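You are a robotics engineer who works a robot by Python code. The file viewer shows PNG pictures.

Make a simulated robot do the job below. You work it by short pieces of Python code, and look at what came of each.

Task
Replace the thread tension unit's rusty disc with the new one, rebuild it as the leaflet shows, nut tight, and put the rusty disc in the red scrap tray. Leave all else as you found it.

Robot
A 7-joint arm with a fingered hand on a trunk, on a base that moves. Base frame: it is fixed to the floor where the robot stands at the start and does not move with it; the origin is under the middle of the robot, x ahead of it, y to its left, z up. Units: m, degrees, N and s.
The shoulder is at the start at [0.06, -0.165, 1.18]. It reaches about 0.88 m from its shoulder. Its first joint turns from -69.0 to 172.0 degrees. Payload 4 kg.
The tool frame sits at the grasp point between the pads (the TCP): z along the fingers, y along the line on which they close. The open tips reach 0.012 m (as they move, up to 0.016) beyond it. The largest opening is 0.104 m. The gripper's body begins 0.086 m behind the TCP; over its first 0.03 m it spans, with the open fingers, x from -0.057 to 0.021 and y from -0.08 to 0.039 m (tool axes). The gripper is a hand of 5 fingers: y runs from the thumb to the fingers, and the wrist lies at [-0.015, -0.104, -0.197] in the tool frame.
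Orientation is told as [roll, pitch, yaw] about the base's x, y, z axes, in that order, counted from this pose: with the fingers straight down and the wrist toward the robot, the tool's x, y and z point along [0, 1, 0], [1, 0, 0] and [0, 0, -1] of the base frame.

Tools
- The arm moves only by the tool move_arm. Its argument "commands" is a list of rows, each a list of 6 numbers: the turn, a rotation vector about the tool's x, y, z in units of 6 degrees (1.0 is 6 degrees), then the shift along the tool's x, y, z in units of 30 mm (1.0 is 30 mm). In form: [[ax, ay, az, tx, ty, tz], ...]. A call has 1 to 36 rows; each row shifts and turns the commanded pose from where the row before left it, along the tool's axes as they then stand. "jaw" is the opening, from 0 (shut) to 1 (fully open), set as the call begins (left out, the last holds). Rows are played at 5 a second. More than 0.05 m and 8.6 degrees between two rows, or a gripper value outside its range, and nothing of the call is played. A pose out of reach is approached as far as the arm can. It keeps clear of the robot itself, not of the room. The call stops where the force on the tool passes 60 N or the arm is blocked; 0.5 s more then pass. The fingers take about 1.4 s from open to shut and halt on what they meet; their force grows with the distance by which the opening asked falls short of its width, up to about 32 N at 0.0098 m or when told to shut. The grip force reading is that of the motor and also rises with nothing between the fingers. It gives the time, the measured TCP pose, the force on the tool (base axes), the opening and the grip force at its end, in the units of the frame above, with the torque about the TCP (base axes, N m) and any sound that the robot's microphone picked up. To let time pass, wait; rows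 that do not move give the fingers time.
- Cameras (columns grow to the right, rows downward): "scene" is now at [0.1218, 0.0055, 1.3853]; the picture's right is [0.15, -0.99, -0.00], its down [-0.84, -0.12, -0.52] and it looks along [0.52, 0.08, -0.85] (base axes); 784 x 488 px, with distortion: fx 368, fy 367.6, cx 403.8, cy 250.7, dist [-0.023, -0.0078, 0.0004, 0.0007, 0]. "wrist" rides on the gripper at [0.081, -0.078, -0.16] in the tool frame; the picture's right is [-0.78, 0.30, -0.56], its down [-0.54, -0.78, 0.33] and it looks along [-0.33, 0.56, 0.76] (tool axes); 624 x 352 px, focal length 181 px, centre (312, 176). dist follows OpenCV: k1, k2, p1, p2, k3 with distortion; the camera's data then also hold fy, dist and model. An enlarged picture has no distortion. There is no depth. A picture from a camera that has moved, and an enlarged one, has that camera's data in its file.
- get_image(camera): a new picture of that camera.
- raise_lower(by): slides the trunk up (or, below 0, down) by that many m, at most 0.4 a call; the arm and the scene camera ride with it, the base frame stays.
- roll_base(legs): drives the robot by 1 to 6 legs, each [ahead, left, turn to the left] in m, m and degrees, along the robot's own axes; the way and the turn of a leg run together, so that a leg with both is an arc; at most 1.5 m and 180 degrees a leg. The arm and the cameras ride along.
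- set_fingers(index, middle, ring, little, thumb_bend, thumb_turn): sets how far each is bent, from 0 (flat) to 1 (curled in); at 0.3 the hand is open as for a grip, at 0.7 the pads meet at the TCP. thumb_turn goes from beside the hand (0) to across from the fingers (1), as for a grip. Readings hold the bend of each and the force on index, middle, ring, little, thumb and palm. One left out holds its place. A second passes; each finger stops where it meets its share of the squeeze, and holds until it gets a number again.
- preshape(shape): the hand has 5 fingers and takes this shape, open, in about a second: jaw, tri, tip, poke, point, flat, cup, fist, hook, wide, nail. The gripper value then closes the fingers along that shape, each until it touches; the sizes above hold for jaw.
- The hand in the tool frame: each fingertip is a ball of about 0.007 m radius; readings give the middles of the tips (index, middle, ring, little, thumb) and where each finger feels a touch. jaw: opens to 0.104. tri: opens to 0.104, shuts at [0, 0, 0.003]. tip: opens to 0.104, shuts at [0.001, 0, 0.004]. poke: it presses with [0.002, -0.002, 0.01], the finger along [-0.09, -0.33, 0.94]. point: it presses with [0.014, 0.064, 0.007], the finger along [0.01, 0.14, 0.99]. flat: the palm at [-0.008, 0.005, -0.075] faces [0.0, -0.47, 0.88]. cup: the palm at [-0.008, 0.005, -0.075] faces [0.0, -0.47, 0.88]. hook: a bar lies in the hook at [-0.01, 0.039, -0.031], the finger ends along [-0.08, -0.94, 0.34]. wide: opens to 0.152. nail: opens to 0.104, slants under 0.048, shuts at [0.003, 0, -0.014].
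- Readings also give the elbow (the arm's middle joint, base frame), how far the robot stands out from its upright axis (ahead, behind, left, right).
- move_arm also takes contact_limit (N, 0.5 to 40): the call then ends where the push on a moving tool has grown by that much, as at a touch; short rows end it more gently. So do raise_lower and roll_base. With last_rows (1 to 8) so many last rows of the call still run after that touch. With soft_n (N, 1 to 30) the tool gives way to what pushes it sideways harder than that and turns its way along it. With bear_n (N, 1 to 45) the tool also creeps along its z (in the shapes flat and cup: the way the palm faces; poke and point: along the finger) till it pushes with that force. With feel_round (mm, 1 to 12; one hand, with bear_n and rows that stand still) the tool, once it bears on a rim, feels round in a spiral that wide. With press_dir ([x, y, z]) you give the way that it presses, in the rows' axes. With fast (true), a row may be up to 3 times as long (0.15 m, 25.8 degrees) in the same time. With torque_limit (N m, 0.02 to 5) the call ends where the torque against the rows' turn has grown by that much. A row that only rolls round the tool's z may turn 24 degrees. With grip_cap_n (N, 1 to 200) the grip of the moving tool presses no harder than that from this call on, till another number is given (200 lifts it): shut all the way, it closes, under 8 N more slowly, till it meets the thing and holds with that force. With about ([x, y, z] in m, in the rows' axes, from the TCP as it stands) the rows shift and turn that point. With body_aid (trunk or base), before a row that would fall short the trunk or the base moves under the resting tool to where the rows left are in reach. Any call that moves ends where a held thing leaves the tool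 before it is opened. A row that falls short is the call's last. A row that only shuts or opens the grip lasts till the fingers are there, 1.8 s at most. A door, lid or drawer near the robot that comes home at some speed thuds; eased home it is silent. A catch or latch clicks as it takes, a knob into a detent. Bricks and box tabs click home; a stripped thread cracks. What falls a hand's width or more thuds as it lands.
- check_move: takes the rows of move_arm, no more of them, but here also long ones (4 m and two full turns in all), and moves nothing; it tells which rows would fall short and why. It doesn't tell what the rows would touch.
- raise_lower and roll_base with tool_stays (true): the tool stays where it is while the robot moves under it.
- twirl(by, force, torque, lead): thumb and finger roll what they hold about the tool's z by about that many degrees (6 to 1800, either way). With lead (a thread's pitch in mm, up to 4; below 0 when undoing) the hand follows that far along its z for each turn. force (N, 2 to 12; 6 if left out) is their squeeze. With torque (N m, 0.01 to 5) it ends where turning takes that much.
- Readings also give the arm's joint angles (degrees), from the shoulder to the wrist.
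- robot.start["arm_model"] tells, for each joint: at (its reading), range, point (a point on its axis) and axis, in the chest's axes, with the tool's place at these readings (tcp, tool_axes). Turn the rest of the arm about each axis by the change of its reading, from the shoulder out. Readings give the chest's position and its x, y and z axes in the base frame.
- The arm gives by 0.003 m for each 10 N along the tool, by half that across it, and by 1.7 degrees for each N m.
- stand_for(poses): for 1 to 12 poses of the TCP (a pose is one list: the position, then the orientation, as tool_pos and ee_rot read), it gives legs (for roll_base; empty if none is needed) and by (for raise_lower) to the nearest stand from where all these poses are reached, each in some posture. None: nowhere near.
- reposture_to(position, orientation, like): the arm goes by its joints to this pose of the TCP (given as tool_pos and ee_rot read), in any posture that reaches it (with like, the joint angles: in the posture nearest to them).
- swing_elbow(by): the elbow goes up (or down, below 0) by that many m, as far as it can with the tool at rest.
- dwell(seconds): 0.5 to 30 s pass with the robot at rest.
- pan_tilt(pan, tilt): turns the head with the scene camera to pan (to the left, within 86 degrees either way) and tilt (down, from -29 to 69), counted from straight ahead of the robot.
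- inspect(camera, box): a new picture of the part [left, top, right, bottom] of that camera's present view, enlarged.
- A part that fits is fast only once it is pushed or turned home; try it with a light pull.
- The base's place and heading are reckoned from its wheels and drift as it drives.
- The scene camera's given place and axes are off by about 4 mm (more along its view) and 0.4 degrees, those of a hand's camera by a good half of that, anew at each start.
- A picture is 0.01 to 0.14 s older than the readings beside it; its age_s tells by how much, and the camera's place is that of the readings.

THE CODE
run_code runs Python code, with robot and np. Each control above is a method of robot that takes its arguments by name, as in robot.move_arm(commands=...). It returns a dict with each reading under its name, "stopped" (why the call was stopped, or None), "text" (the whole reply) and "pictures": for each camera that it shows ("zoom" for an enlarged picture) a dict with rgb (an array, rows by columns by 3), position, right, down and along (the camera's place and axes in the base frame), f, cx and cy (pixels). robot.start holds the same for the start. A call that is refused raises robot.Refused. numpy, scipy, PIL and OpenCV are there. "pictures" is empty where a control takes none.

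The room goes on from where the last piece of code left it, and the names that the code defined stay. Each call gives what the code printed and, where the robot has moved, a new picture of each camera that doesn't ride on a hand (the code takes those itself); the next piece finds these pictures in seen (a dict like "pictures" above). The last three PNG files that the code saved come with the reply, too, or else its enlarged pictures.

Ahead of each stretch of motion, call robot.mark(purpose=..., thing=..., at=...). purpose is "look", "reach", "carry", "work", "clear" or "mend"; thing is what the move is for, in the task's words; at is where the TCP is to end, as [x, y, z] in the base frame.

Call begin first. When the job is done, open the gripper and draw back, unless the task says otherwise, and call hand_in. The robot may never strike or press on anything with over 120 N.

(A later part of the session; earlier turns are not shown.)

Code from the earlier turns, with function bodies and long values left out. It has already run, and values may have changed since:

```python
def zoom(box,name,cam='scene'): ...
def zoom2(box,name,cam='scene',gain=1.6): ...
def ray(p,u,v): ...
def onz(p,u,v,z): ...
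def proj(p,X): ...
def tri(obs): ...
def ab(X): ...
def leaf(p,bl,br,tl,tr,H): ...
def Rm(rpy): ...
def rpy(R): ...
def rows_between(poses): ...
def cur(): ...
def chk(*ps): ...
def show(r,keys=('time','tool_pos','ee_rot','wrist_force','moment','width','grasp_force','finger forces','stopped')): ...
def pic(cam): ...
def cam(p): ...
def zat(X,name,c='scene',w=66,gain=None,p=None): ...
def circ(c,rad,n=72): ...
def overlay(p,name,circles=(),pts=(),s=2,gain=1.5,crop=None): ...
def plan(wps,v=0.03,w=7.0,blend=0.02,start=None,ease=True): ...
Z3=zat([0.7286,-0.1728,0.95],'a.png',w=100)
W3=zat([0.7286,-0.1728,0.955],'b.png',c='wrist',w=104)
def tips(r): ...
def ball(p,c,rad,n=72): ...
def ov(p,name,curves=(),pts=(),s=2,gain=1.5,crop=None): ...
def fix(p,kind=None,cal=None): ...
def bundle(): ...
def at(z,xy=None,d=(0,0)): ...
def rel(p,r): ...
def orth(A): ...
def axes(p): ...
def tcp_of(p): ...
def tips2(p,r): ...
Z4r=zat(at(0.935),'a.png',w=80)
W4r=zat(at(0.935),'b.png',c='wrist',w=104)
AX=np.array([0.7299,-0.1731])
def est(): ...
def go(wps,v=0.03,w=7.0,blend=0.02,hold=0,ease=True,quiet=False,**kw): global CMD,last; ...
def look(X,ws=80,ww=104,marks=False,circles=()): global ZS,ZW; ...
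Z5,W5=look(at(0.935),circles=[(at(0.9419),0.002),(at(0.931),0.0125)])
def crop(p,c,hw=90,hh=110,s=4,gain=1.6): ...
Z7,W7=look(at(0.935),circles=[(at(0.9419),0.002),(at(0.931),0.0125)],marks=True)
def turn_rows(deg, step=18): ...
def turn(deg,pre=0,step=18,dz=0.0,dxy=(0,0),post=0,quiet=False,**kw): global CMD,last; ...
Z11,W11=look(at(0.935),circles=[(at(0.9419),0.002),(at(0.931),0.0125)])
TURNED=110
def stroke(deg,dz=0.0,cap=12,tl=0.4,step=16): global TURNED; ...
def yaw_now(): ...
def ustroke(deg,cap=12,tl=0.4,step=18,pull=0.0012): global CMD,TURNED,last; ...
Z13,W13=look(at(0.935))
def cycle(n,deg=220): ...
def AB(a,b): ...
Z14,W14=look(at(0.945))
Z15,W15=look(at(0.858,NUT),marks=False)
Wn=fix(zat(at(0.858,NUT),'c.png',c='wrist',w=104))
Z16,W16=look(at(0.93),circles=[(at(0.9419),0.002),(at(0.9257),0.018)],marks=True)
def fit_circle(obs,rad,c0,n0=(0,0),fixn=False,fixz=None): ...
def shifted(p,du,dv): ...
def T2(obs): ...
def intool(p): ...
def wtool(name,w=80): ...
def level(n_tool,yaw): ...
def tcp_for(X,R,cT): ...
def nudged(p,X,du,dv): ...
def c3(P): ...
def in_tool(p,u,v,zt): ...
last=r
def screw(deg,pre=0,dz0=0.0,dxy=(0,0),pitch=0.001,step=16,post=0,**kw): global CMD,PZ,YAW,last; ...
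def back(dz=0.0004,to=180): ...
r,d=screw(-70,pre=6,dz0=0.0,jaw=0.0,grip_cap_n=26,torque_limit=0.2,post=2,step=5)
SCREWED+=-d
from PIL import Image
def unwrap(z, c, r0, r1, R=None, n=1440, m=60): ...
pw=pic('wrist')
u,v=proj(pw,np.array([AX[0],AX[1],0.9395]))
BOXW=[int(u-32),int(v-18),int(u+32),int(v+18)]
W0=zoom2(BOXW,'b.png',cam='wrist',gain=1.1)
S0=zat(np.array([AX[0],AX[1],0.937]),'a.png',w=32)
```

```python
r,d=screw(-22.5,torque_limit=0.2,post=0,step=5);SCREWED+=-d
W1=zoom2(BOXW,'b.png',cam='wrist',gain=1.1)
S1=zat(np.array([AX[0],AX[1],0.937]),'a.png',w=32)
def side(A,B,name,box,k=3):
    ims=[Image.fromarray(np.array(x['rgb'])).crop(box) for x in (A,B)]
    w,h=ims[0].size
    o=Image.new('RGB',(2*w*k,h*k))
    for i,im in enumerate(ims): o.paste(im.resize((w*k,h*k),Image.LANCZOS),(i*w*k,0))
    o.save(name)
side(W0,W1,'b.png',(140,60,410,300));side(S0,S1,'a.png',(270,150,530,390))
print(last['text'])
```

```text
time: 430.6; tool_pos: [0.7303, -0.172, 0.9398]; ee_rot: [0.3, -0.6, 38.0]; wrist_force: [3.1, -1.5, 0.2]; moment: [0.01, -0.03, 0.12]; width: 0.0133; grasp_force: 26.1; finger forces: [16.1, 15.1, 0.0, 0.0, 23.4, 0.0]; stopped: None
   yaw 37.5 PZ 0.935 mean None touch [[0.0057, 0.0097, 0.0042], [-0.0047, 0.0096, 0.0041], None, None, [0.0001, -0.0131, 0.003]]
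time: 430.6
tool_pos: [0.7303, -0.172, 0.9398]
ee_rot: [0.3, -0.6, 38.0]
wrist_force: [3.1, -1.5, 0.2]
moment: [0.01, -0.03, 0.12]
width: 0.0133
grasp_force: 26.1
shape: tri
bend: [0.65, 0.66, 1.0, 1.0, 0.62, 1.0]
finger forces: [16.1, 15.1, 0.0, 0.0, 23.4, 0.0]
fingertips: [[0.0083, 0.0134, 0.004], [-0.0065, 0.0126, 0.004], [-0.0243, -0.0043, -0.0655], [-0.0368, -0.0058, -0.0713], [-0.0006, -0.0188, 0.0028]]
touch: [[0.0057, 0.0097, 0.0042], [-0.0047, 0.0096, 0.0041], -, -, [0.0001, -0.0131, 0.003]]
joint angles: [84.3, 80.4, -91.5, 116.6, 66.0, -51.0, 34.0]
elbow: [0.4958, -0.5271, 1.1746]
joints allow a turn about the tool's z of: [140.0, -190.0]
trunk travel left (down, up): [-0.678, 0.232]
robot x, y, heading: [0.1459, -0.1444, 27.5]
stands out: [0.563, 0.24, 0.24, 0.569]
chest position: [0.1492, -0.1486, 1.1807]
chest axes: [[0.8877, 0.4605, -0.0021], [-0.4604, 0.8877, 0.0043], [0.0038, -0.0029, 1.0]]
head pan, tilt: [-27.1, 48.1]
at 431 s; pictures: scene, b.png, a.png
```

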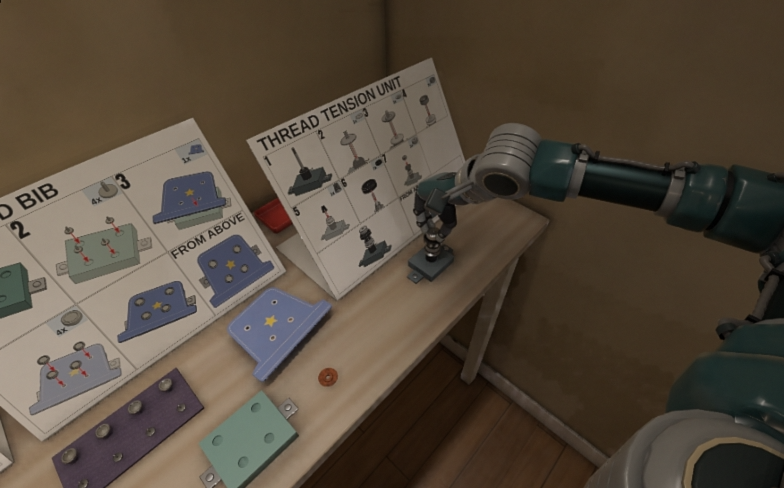

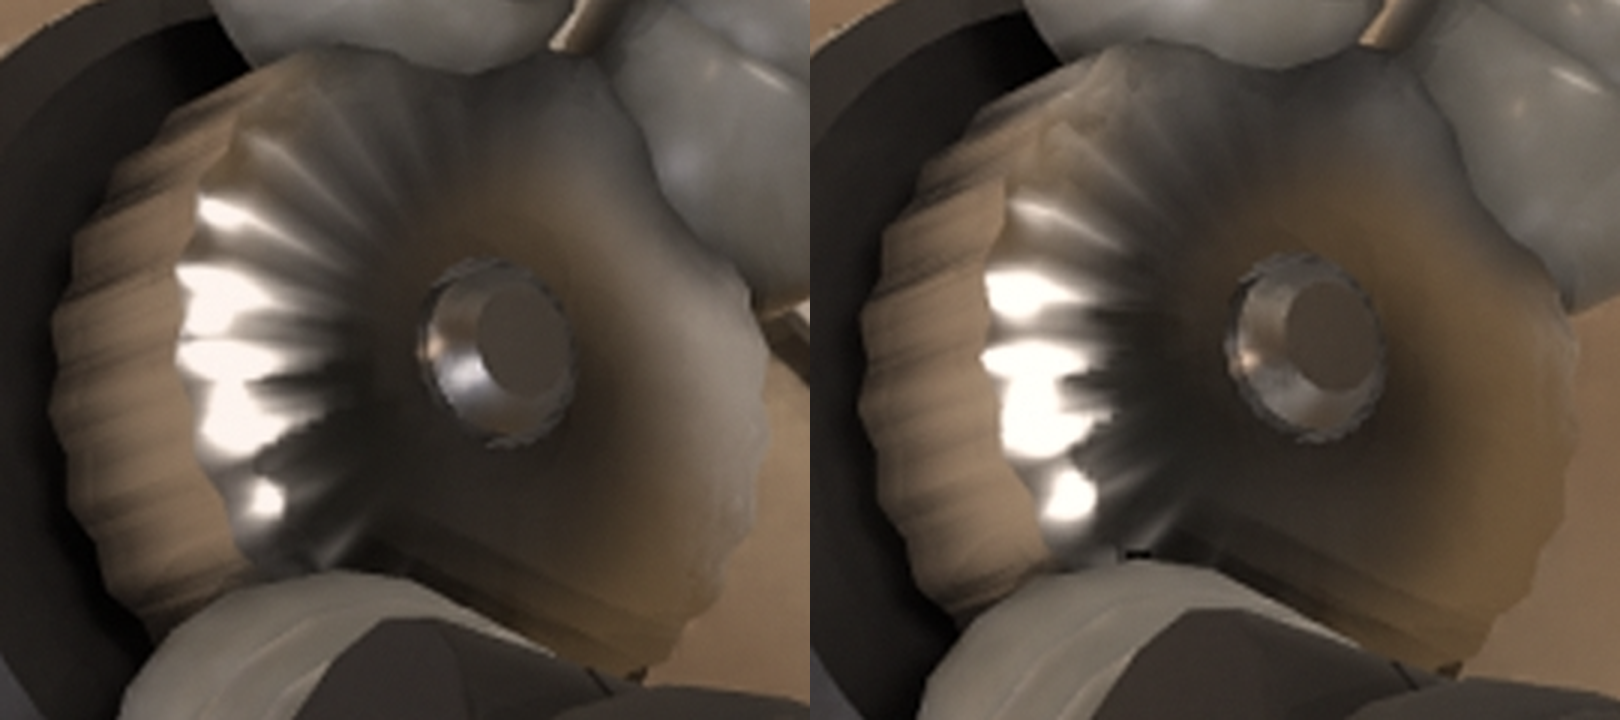

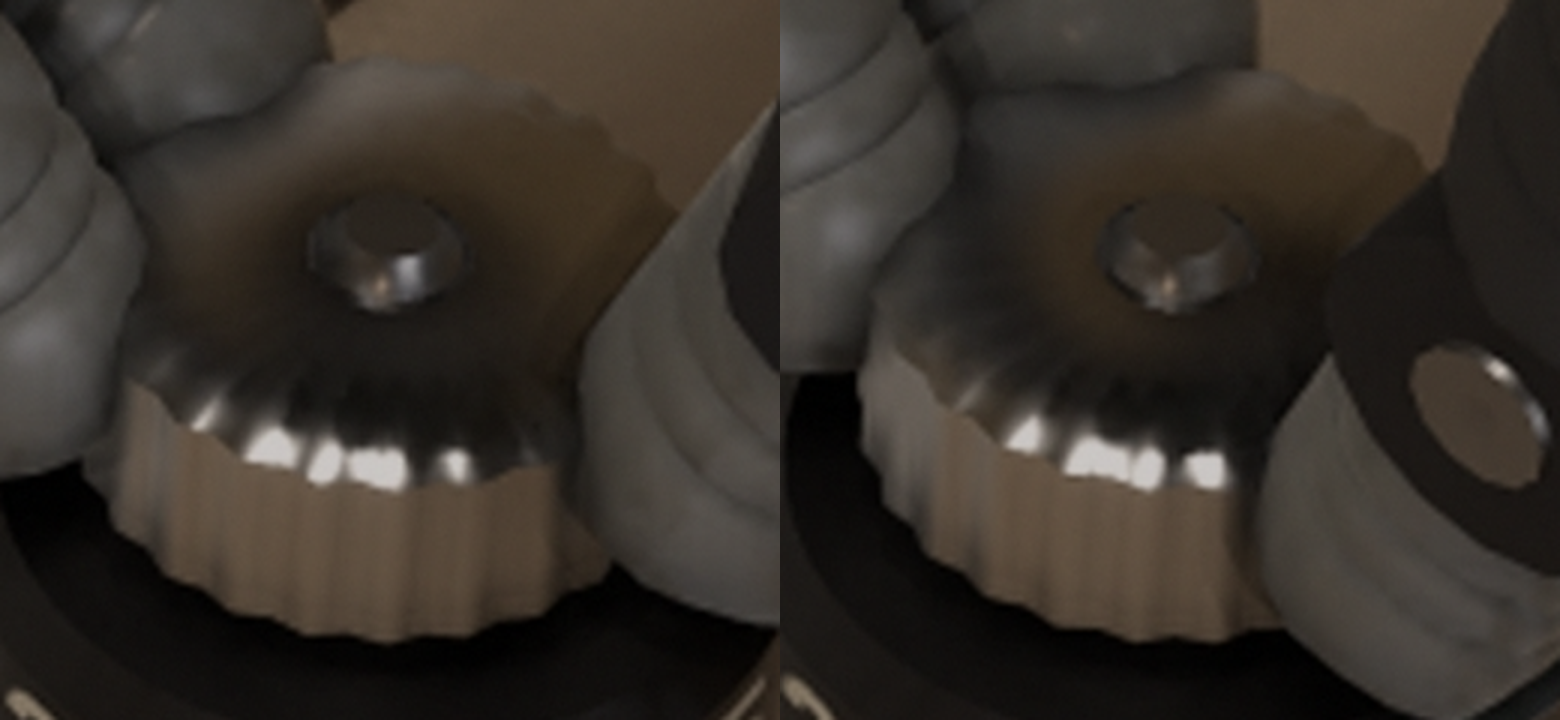

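```python
r,d=screw(-75,torque_limit=0.14,post=0,step=6,dxy=(0.0002,-0.0001));SCREWED+=-d
W2=zoom2(BOXW,'b.png',cam='wrist',gain=1.1)
S2=zat(np.array([AX[0],AX[1],0.937]),'a.png',w=32)
side(W1,W2,'b.png',(140,60,410,300));side(S1,S2,'a.png',(270,150,530,390))
print(SCREWED);print(last['text'])
```

```text
time: 434.1; tool_pos: [0.728, -0.174, 0.9398]; ee_rot: [0.5, -0.1, -37.0]; wrist_force: [-4.8, -2.6, -0.4]; moment: [-0.05, -0.06, 0.14]; width: 0.0128; grasp_force: 25.9; finger forces: [15.2, 9.7, 0.0, 0.0, 23.8, 0.1]; stopped: None
   yaw -37.5 PZ 0.9348 mean None touch [[0.0084, 0.0095, 0.0041], [-0.0067, 0.01, 0.0044], None, None, [0.0004, -0.0124, 0.0015]]
2057.5
time: 434.1
tool_pos: [0.728, -0.174, 0.9398]
ee_rot: [0.5, -0.1, -37.0]
wrist_force: [-4.8, -2.6, -0.4]
moment: [-0.05, -0.06, 0.14]
width: 0.0128
grasp_force: 25.9
shape: tri
bend: [0.65, 0.66, 1.0, 1.0, 0.62, 1.0]
finger forces: [15.2, 9.7, 0.0, 0.0, 23.8, 0.1]
fingertips: [[0.0105, 0.0112, 0.004], [-0.0108, 0.0132, 0.0036], [-0.0243, -0.0043, -0.0655], [-0.0368, -0.0058, -0.0713], [-0.0012, -0.0162, 0.0011]]
touch: [[0.0084, 0.0095, 0.0041], [-0.0067, 0.01, 0.0044], -, -, [0.0004, -0.0124, 0.0015]]
joint angles: [82.6, 60.4, -90.2, 114.8, 50.8, -103.2, 116.6]
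elbow: [0.5675, -0.433, 1.1652]
joints allow a turn about the tool's z of: [60.0, -270.0]
trunk travel left (down, up): [-0.678, 0.232]
robot x, y, heading: [0.1458, -0.1444, 27.5]
stands out: [0.545, 0.24, 0.24, 0.521]
chest position: [0.1484, -0.1479, 1.1883]
chest axes: [[0.8877, 0.4605, -0.0015], [-0.4604, 0.8877, 0.003], [0.0027, -0.002, 1.0]]
head pan, tilt: [-27.1, 48.1]
at 434 s; pictures: scene, b.png, a.png
```

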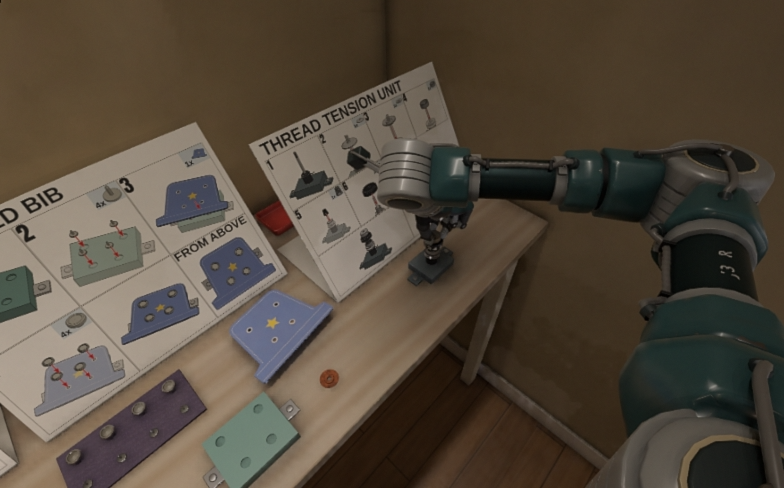

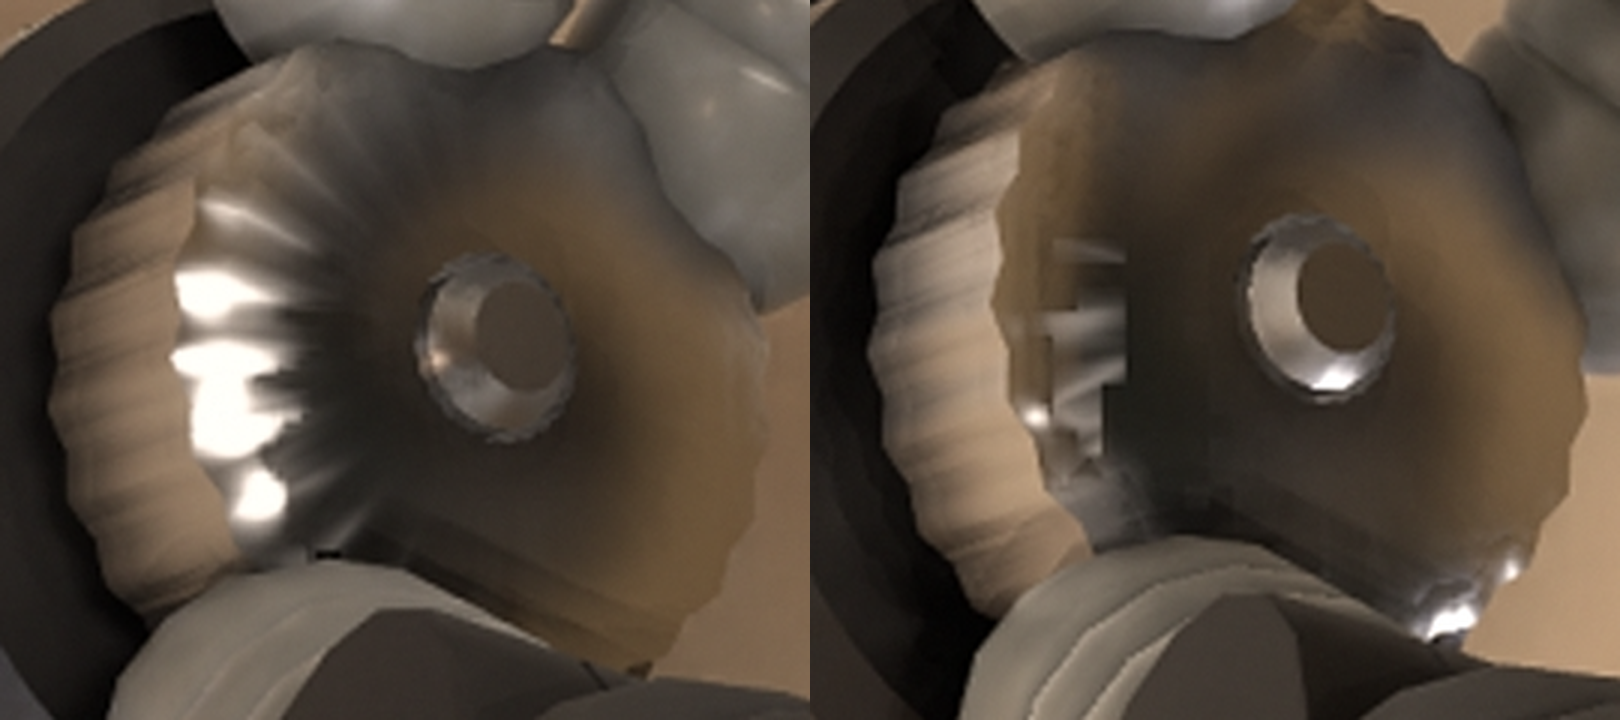

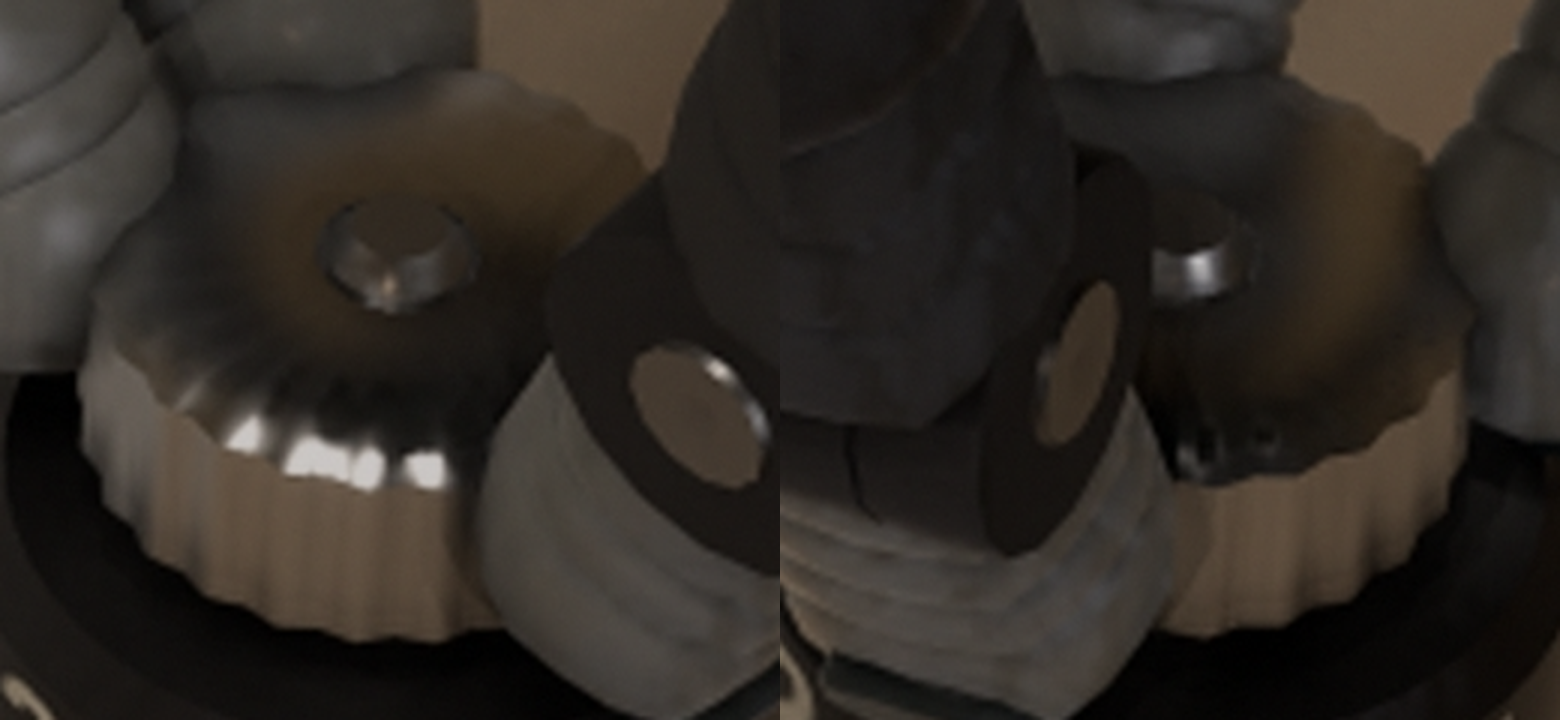

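```python
import os,glob,time as _t
for f in sorted(glob.glob('*.png'),key=os.path.getmtime):
    print(f,Image.open(f).size,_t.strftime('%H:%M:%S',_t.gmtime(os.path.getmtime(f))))
def walk(name,v,d=0):
    if isinstance(v,dict):
        if 'rgb' in v:
            print(name,np.array(v['rgb']).shape,round(float(v['f'])),np.round(v['position'],3))
        elif d<2:
            for k,x in v.items(): walk(f'{name}[{k!r}]',x,d+1)
    elif isinstance(v,(list,tuple)) and d<2 and len(v)<30:
        for i,x in enumerate(v): walk(f'{name}[{i}]',x,d+1)
for k,v in list(globals().items()):
    if not k.startswith('__'): walk(k,v)
print(TURNED)
```

```text
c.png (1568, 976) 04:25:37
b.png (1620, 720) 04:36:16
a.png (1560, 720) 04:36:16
seen['scene'] (488, 784, 3) 368 [ 0.272 -0.125  1.408]
p (488, 784, 3) 368 [0.122 0.006 1.385]
S0 (488, 784, 3) 5270 [ 0.274 -0.126  1.4  ]
S1 (488, 784, 3) 5270 [ 0.274 -0.126  1.4  ]
z (488, 784, 3) 3204 [ 0.273 -0.125  1.408]
Z1u (488, 784, 3) 2989 [ 0.14  -0.012  1.413]
W0 (352, 624, 3) 1767 [ 0.62  -0.202  1.098]
W0u (352, 624, 3) 1063 [ 0.474 -0.217  1.306]
S2 (488, 784, 3) 5270 [ 0.272 -0.125  1.408]
Z2 (488, 784, 3) 2883 [ 0.273 -0.124  1.398]
W2 (352, 624, 3) 1767 [ 0.713 -0.063  1.1  ]
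Wf (352, 624, 3) 181 [ 0.664 -0.119  1.305]
Z3 (488, 784, 3) 2880 [ 0.273 -0.125  1.398]
W3 (352, 624, 3) 1081 [ 0.64  -0.243  1.133]
KN[0][0] (488, 784, 3) 2880 [ 0.273 -0.125  1.398]
KN[1][0] (488, 784, 3) 2880 [ 0.273 -0.125  1.398]
KN[2][0] (352, 624, 3) 1081 [ 0.64  -0.243  1.133]
KN[3][0] (352, 624, 3) 1081 [ 0.64  -0.243  1.133]
KN[4][0] (488, 784, 3) 3589 [ 0.273 -0.125  1.398]
KN[5][0] (488, 784, 3) 3589 [ 0.273 -0.125  1.398]
KN[6][0] (352, 624, 3) 1081 [ 0.643 -0.245  1.1  ]
KN[7][0] (352, 624, 3) 1081 [ 0.643 -0.245  1.1  ]
ZS (488, 784, 3) 4805 [ 0.272 -0.125  1.4  ]
ZW (352, 624, 3) 1414 [ 0.621 -0.203  1.097]
Z4 (488, 784, 3) 3589 [ 0.268 -0.122  1.404]
W4 (352, 624, 3) 1081 [ 0.644 -0.244  1.102]
g['pictures']['wrist'] (352, 624, 3) 181 [ 0.643 -0.245  1.1  ]
W4raw (352, 624, 3) 181 [ 0.643 -0.245  1.1  ]
p_ (352, 624, 3) 181 [ 0.643 -0.245  1.1  ]
Z4r (488, 784, 3) 3589 [ 0.273 -0.125  1.398]
W4r (352, 624, 3) 1081 [ 0.643 -0.245  1.1  ]
Z5 (488, 784, 3) 3589 [ 0.272 -0.122  1.394]
W5 (352, 624, 3) 1088 [ 0.826 -0.136  1.098]
Z6 (488, 784, 3) 3582 [ 0.271 -0.124  1.394]
W6 (352, 624, 3) 1081 [ 0.621 -0.201  1.115]
A (352, 624, 3) 1387 [0.294 0.141 1.029]
B (352, 624, 3) 1387 [0.294 0.138 1.034]
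Z7 (488, 784, 3) 3589 [ 0.271 -0.124  1.393]
W7 (352, 624, 3) 1081 [ 0.621 -0.202  1.097]
Z8 (488, 784, 3) 3589 [ 0.271 -0.124  1.393]
W8 (352, 624, 3) 1088 [ 0.62  -0.201  1.099]
Z9 (488, 784, 3) 3589 [ 0.272 -0.125  1.392]
W9 (352, 624, 3) 1088 [ 0.65  -0.251  1.099]
Z10 (488, 784, 3) 3589 [ 0.271 -0.122  1.395]
W10 (352, 624, 3) 1081 [ 0.792 -0.264  1.098]
Z11 (488, 784, 3) 3604 [ 0.271 -0.124  1.394]
W11 (352, 624, 3) 1081 [ 0.666 -0.081  1.099]
Wa (352, 624, 3) 1088 [ 0.814 -0.245  1.1  ]
Z12 (488, 784, 3) 3589 [ 0.271 -0.123  1.42 ]
W12 (352, 624, 3) 1088 [ 0.666 -0.08   1.098]
Z13 (488, 784, 3) 3589 [ 0.271 -0.123  1.426]
W13 (352, 624, 3) 1081 [ 0.807 -0.254  1.104]
Sx (488, 784, 3) 368 [ 0.272 -0.123  1.432]
Z14 (488, 784, 3) 3589 [ 0.272 -0.123  1.432]
W14 (352, 624, 3) 1088 [ 0.807 -0.253  1.123]
Z15 (488, 784, 3) 3582 [ 0.271 -0.125  1.422]
W15 (352, 624, 3) 1088 [ 0.724 -0.367  1.021]
Wn (352, 624, 3) 1088 [ 0.723 -0.367  1.021]
Z16 (488, 784, 3) 3589 [ 0.271 -0.124  1.416]
W16 (352, 624, 3) 1081 [ 0.651 -0.25   1.104]
Wd0 (352, 624, 3) 1088 [ 0.65  -0.249  1.085]
Zd0 (488, 784, 3) 3589 [ 0.271 -0.124  1.416]
Z17 (488, 784, 3) 2883 [ 0.271 -0.124  1.416]
W17 (352, 624, 3) 1088 [ 0.651 -0.25   1.121]
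Z18 (488, 784, 3) 3563 [ 0.27  -0.124  1.408]
W18 (352, 624, 3) 1081 [ 0.48  -0.135  1.02 ]
Wd1 (352, 624, 3) 1081 [ 0.479 -0.135  1.019]
Z19 (488, 784, 3) 4372 [ 0.271 -0.124  1.402]
W19 (352, 624, 3) 1088 [ 0.651 -0.252  1.083]
Zc0 (488, 784, 3) 4372 [ 0.271 -0.124  1.402]
Wc0 (352, 624, 3) 1081 [ 0.649 -0.25   1.066]
Zc1 (488, 784, 3) 2883 [ 0.271 -0.124  1.402]
Wc1 (352, 624, 3) 1088 [ 0.65  -0.251  1.119]
Z20 (488, 784, 3) 4368 [ 0.27  -0.124  1.403]
W20 (352, 624, 3) 1081 [ 0.535 -0.185  1.02 ]
Wc2 (352, 624, 3) 1088 [ 0.534 -0.185  1.022]
Z21 (488, 784, 3) 4374 [ 0.271 -0.124  1.409]
W21 (352, 624, 3) 1081 [ 0.649 -0.251  1.06 ]
Zr0 (488, 784, 3) 4374 [ 0.271 -0.124  1.409]
Wr0 (352, 624, 3) 1081 [ 0.651 -0.253  1.056]
Zr1 (488, 784, 3) 4374 [ 0.271 -0.124  1.409]
Wr1 (352, 624, 3) 1081 [ 0.649 -0.253  1.062]
Z22 (488, 784, 3) 4374 [ 0.271 -0.124  1.409]
W22 (352, 624, 3) 1088 [ 0.651 -0.253  1.055]
Zr2 (488, 784, 3) 3589 [ 0.271 -0.124  1.409]
Wr2 (352, 624, 3) 1081 [ 0.65  -0.252  1.111]
Zr3 (488, 784, 3) 3589 [ 0.271 -0.124  1.409]
Wr3 (352, 624, 3) 1081 [ 0.668 -0.267  1.078]
Zr4 (488, 784, 3) 3589 [ 0.271 -0.124  1.409]
Wr4 (352, 624, 3) 1081 [ 0.669 -0.268  1.089]
Zr5 (488, 784, 3) 3604 [ 0.271 -0.124  1.409]
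Wr5 (352, 624, 3) 1088 [ 0.669 -0.266  1.118]
Zr6 (488, 784, 3) 3532 [ 0.27  -0.123  1.403]
Wr6 (352, 624, 3) 1088 [ 0.437 -0.105  1.02 ]
Zr7 (488, 784, 3) 3572 [ 0.27  -0.123  1.403]
Wr7 (352, 624, 3) 1081 [ 0.438 -0.106  1.021]
S5 (488, 784, 3) 368 [ 0.215 -0.064  1.385]
ZN (488, 784, 3) 3198 [ 0.214 -0.065  1.386]
Zn1 (488, 784, 3) 3198 [ 0.213 -0.061  1.386]
Wn1 (352, 624, 3) 1088 [0.3   0.139 1.058]
Zs (488, 784, 3) 3589 [ 0.213 -0.061  1.386]
Zn2 (488, 784, 3) 3582 [ 0.213 -0.062  1.386]
Wn2 (352, 624, 3) 1081 [0.3   0.137 1.029]
Zn3 (488, 784, 3) 3582 [ 0.213 -0.061  1.386]
Wn3 (352, 624, 3) 1081 [0.299 0.137 1.029]
Zn4 (488, 784, 3) 3582 [ 0.213 -0.061  1.386]
Wn4 (352, 624, 3) 1081 [0.299 0.137 1.029]
Zn5 (488, 784, 3) 3582 [ 0.213 -0.061  1.386]
Wn5 (352, 624, 3) 1081 [0.298 0.14  1.028]
Zn6 (488, 784, 3) 3582 [ 0.213 -0.061  1.386]
Wn6 (352, 624, 3) 1081 [0.297 0.138 1.031]
Zn7 (488, 784, 3) 3198 [ 0.213 -0.061  1.386]
Wn7 (352, 624, 3) 1081 [0.298 0.14  1.046]
Zn8 (488, 784, 3) 3596 [ 0.213 -0.061  1.386]
Wn8 (352, 624, 3) 1088 [0.295 0.14  1.018]
Zn9 (488, 784, 3) 3582 [ 0.213 -0.061  1.386]
Wn9 (352, 624, 3) 1081 [0.296 0.142 1.02 ]
Zn10 (488, 784, 3) 3589 [ 0.213 -0.061  1.386]
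Wn10 (352, 624, 3) 1088 [0.295 0.142 1.028]
Zi1 (488, 784, 3) 4374 [ 0.271 -0.124  1.408]
Wi1 (352, 624, 3) 1257 [ 0.678 -0.251  1.117]
Wq (352, 624, 3) 1081 [ 0.684 -0.252  1.11 ]
Zq (488, 784, 3) 3589 [ 0.271 -0.124  1.408]
Zi2 (488, 784, 3) 3589 [ 0.271 -0.124  1.408]
Wi2 (352, 624, 3) 1081 [ 0.683 -0.253  1.109]
Zi3 (488, 784, 3) 3589 [ 0.271 -0.125  1.408]
Wi3 (352, 624, 3) 1081 [ 0.685 -0.252  1.096]
zs (488, 784, 3) 4805 [ 0.272 -0.125  1.4  ]
zw (352, 624, 3) 1414 [ 0.621 -0.203  1.097]
pw (352, 624, 3) 181 [ 0.62  -0.202  1.098]
W1 (352, 624, 3) 1767 [ 0.618 -0.159  1.1  ]
1585
at 434 s; pictures: none, as the robot has not moved
```

```python
import cv2
def virt(p,X,half=0.020,n=500,gain=1.0):
    # virtual camera looking at X with the world's vertical upright; n px for 2*half metres at X
    o=np.array(p['position']);a=X-o;D=np.linalg.norm(a);a/=D
    r=np.cross(a,[0,0,1.]);r/=np.linalg.norm(r);d=np.cross(a,r)
    s=(np.arange(n)+0.5)/n*2*half-half
    P=a*D+s[None,:,None]*r+s[:,None,None]*d
    al=P@np.array(p['along'])
    u=p['cx']+p['f']*(P@np.array(p['right']))/al;v=p['cy']+p['f']*(P@np.array(p['down']))/al
    im=cv2.remap(np.array(p['rgb']),u.astype(np.float32),v.astype(np.float32),cv2.INTER_CUBIC)
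    return np.clip(im*gain,0,255).astype(np.uint8)
from PIL import ImageDraw
def mont(items,name,X,half=0.02,n=500,gain=1.0,cols=3):
    rows=(len(items)+cols-1)//cols
    o=Image.new('RGB',(n*cols,n*rows))
    for i,(t,p) in enumerate(items):
        im=Image.fromarray(virt(p,X,half,n,gain));ImageDraw.Draw(im).text((5,5),t,fill=(255,255,0))
        o.paste(im,(i%cols*n,i//cols*n))
    o.save(name)
Xn=np.array([AX[0],AX[1],0.934])
mont([('Z3',Z3),('Z4r',Z4r),('Z5',Z5),('Z7',Z7),('S0 1960',S0),('S1 1982',S1)],'a.png',Xn,gain=1.7)
mont([('W3',W3),('W4r',W4r),('W5',W5),('W7',W7),('W0 1960',W0),('W2 2057',W2)],'b.png',Xn,gain=1.1)
```

```text
at 434 s; pictures: a.png, b.png
```

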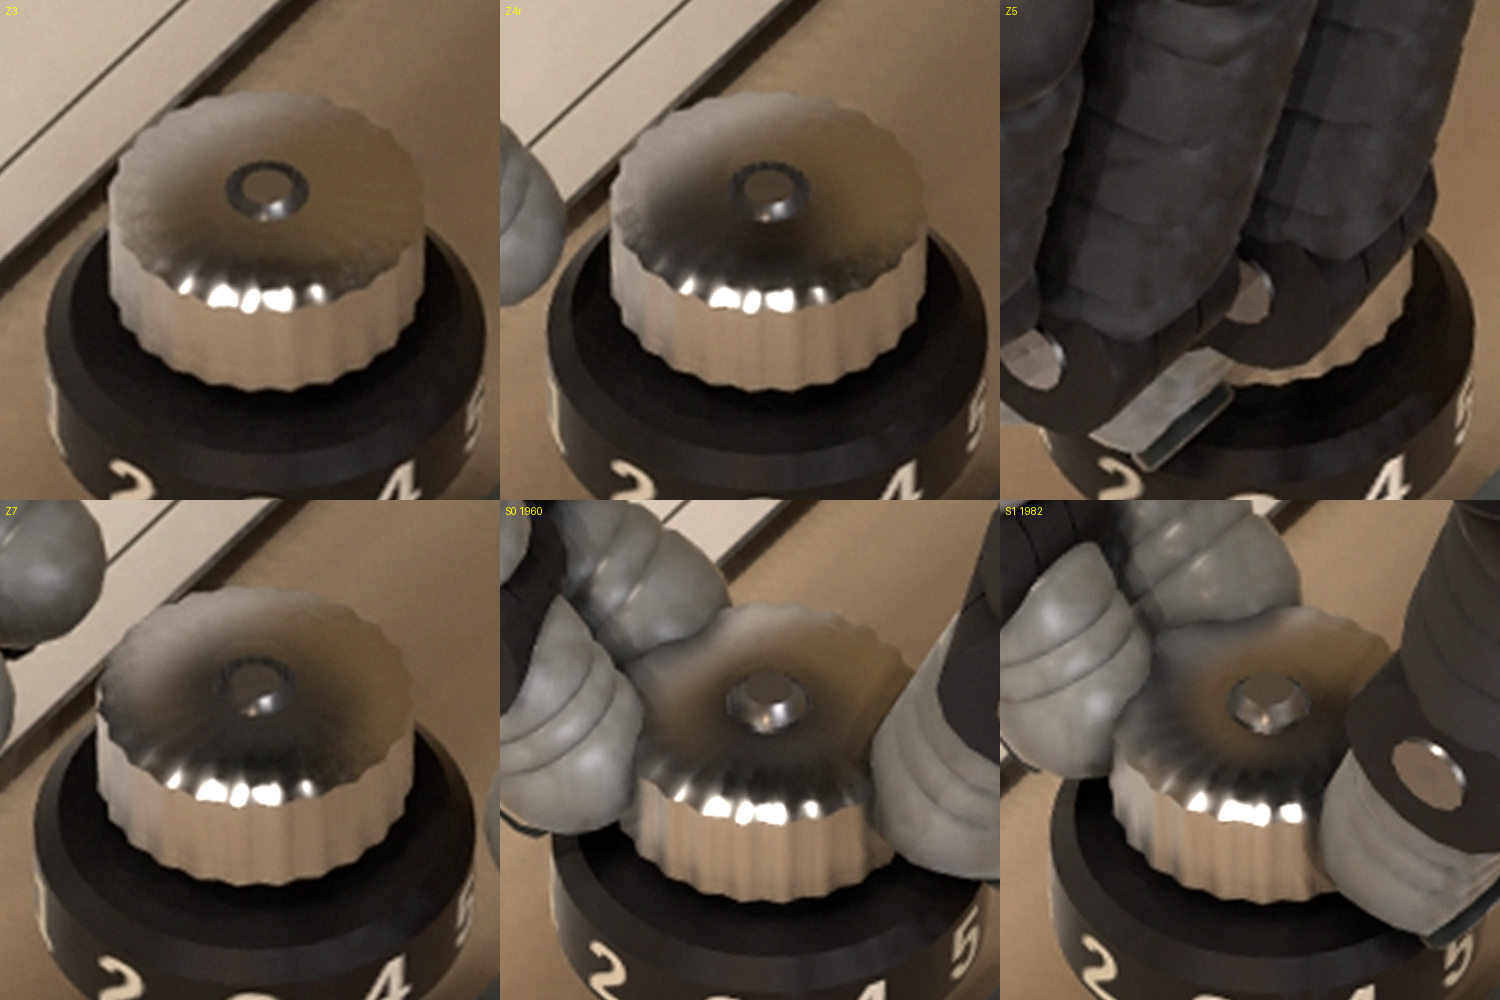

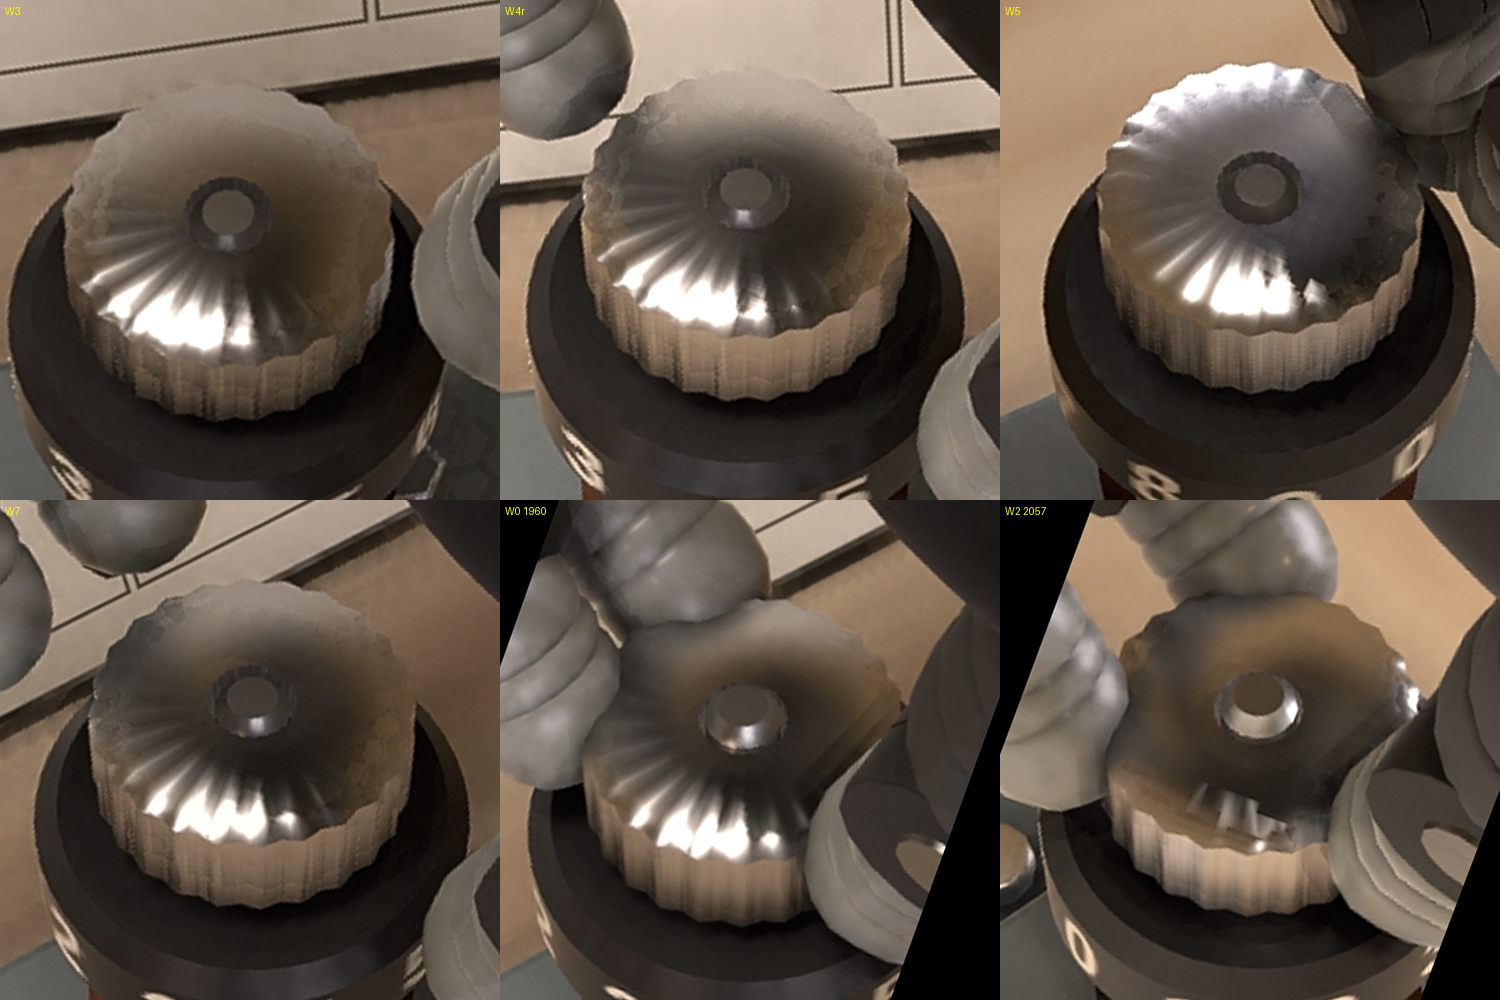

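```python
Xs=np.array([AX[0],AX[1],0.915])
Snow=zat(Xs,'c.png',w=80)
mont([('orig Z4r',Z4r),('nut off Z16',Z16),('now',Snow)],'a.png',Xs,half=0.034,n=680,gain=2.2)
Wnow=zat(Xs,'c.png',c='wrist',w=104)
mont([('orig W4r',W4r),('W11',W11),('now',Wnow)],'b.png',Xs,half=0.034,n=680,gain=1.3)
Lf=zoom2([340,90,470,171],'c.png',gain=1.6)
```

```text
at 434 s; pictures: c.png
```

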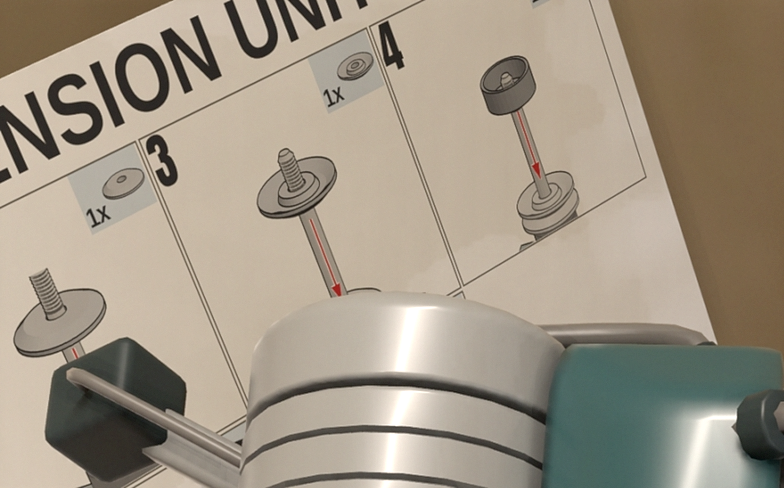

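```python
mont([('orig Z4r',Z4r),('nut off Z16',Z16),('now',Snow)],'m1.png',Xs,half=0.034,n=640,gain=2.2)
mont([('orig W4r',W4r),('W11',W11),('now',Wnow)],'m2.png',Xs,half=0.034,n=640,gain=1.3)
print(os.getcwd())
```

```text
/workdir/runs/start0
at 434 s; pictures: m1.png, m2.png
```

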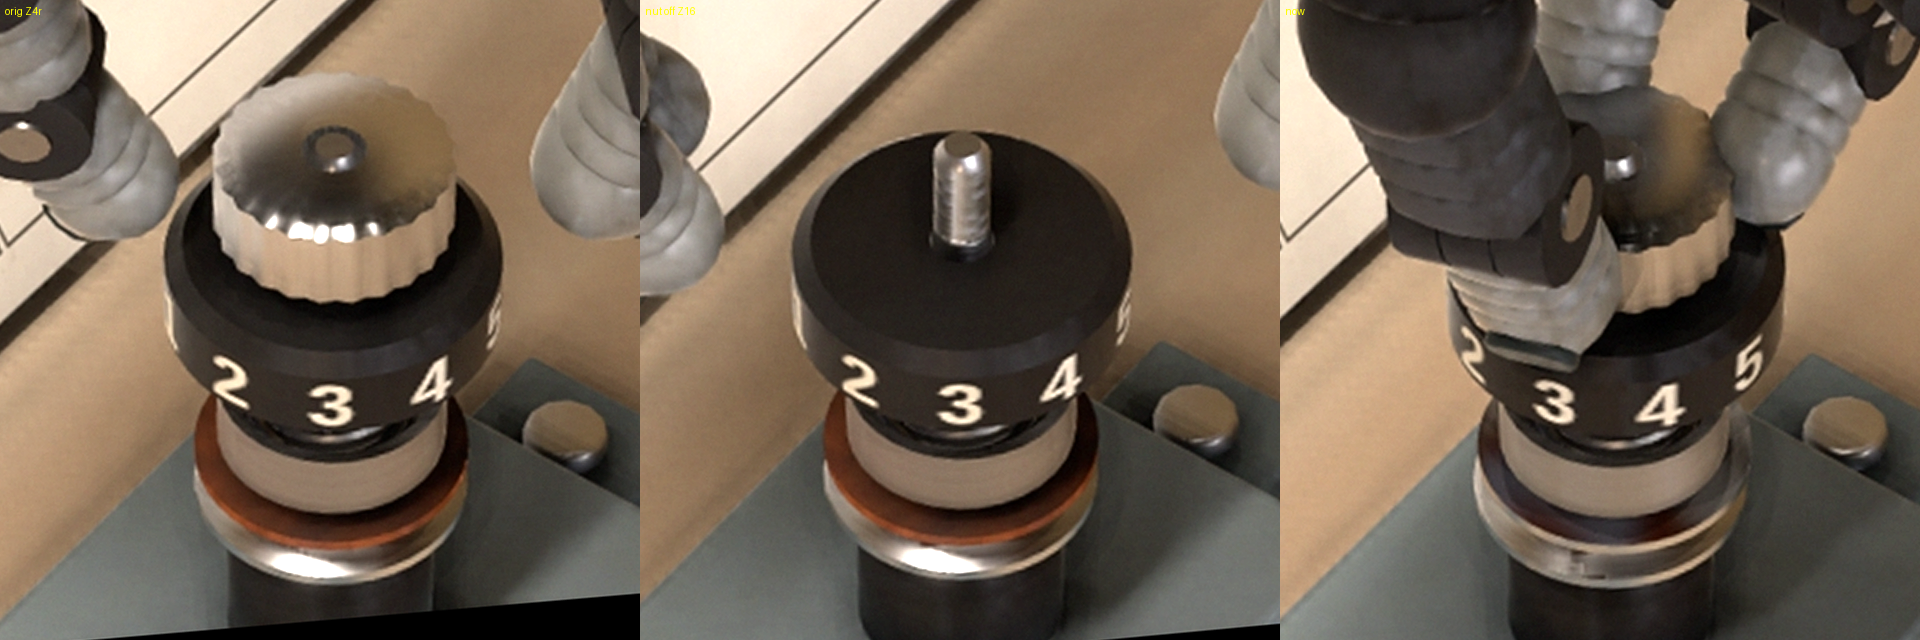

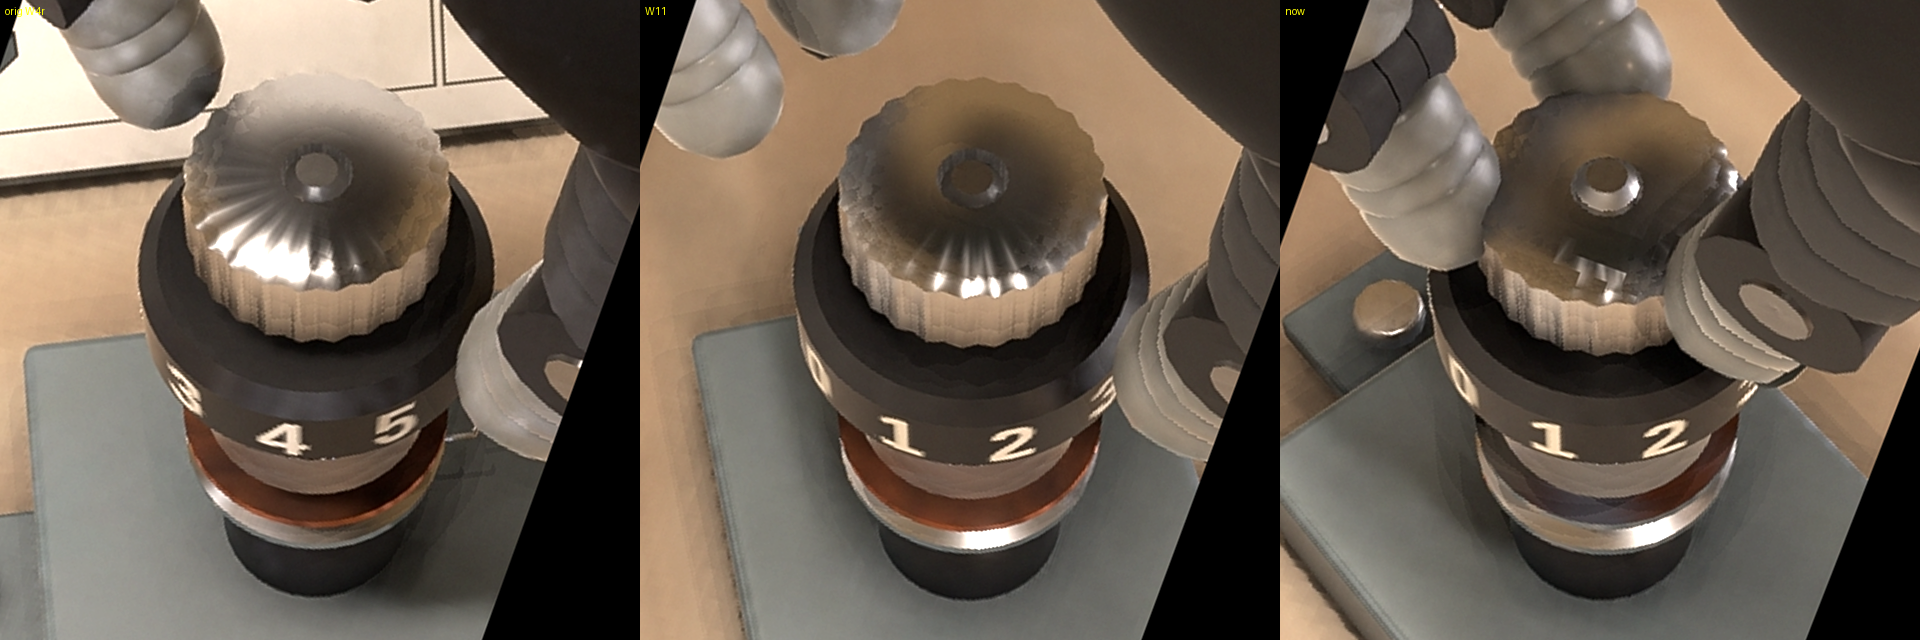

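```python
Xb=np.array([0.8025,-0.289,0.857])
mont([('Z15',Z15),('W15',W15),('Wn',Wn)],'m1.png',Xb,half=0.022,n=640,gain=1.8)
mont([('Z13',Z13),('Z14',Z14),('W14',W14)],'m2.png',np.array([AX[0],AX[1],0.945]),half=0.03,n=640,gain=2.0)
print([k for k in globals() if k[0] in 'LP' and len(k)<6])
```

```text
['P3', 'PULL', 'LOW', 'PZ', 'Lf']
at 434 s; pictures: m1.png, m2.png
```

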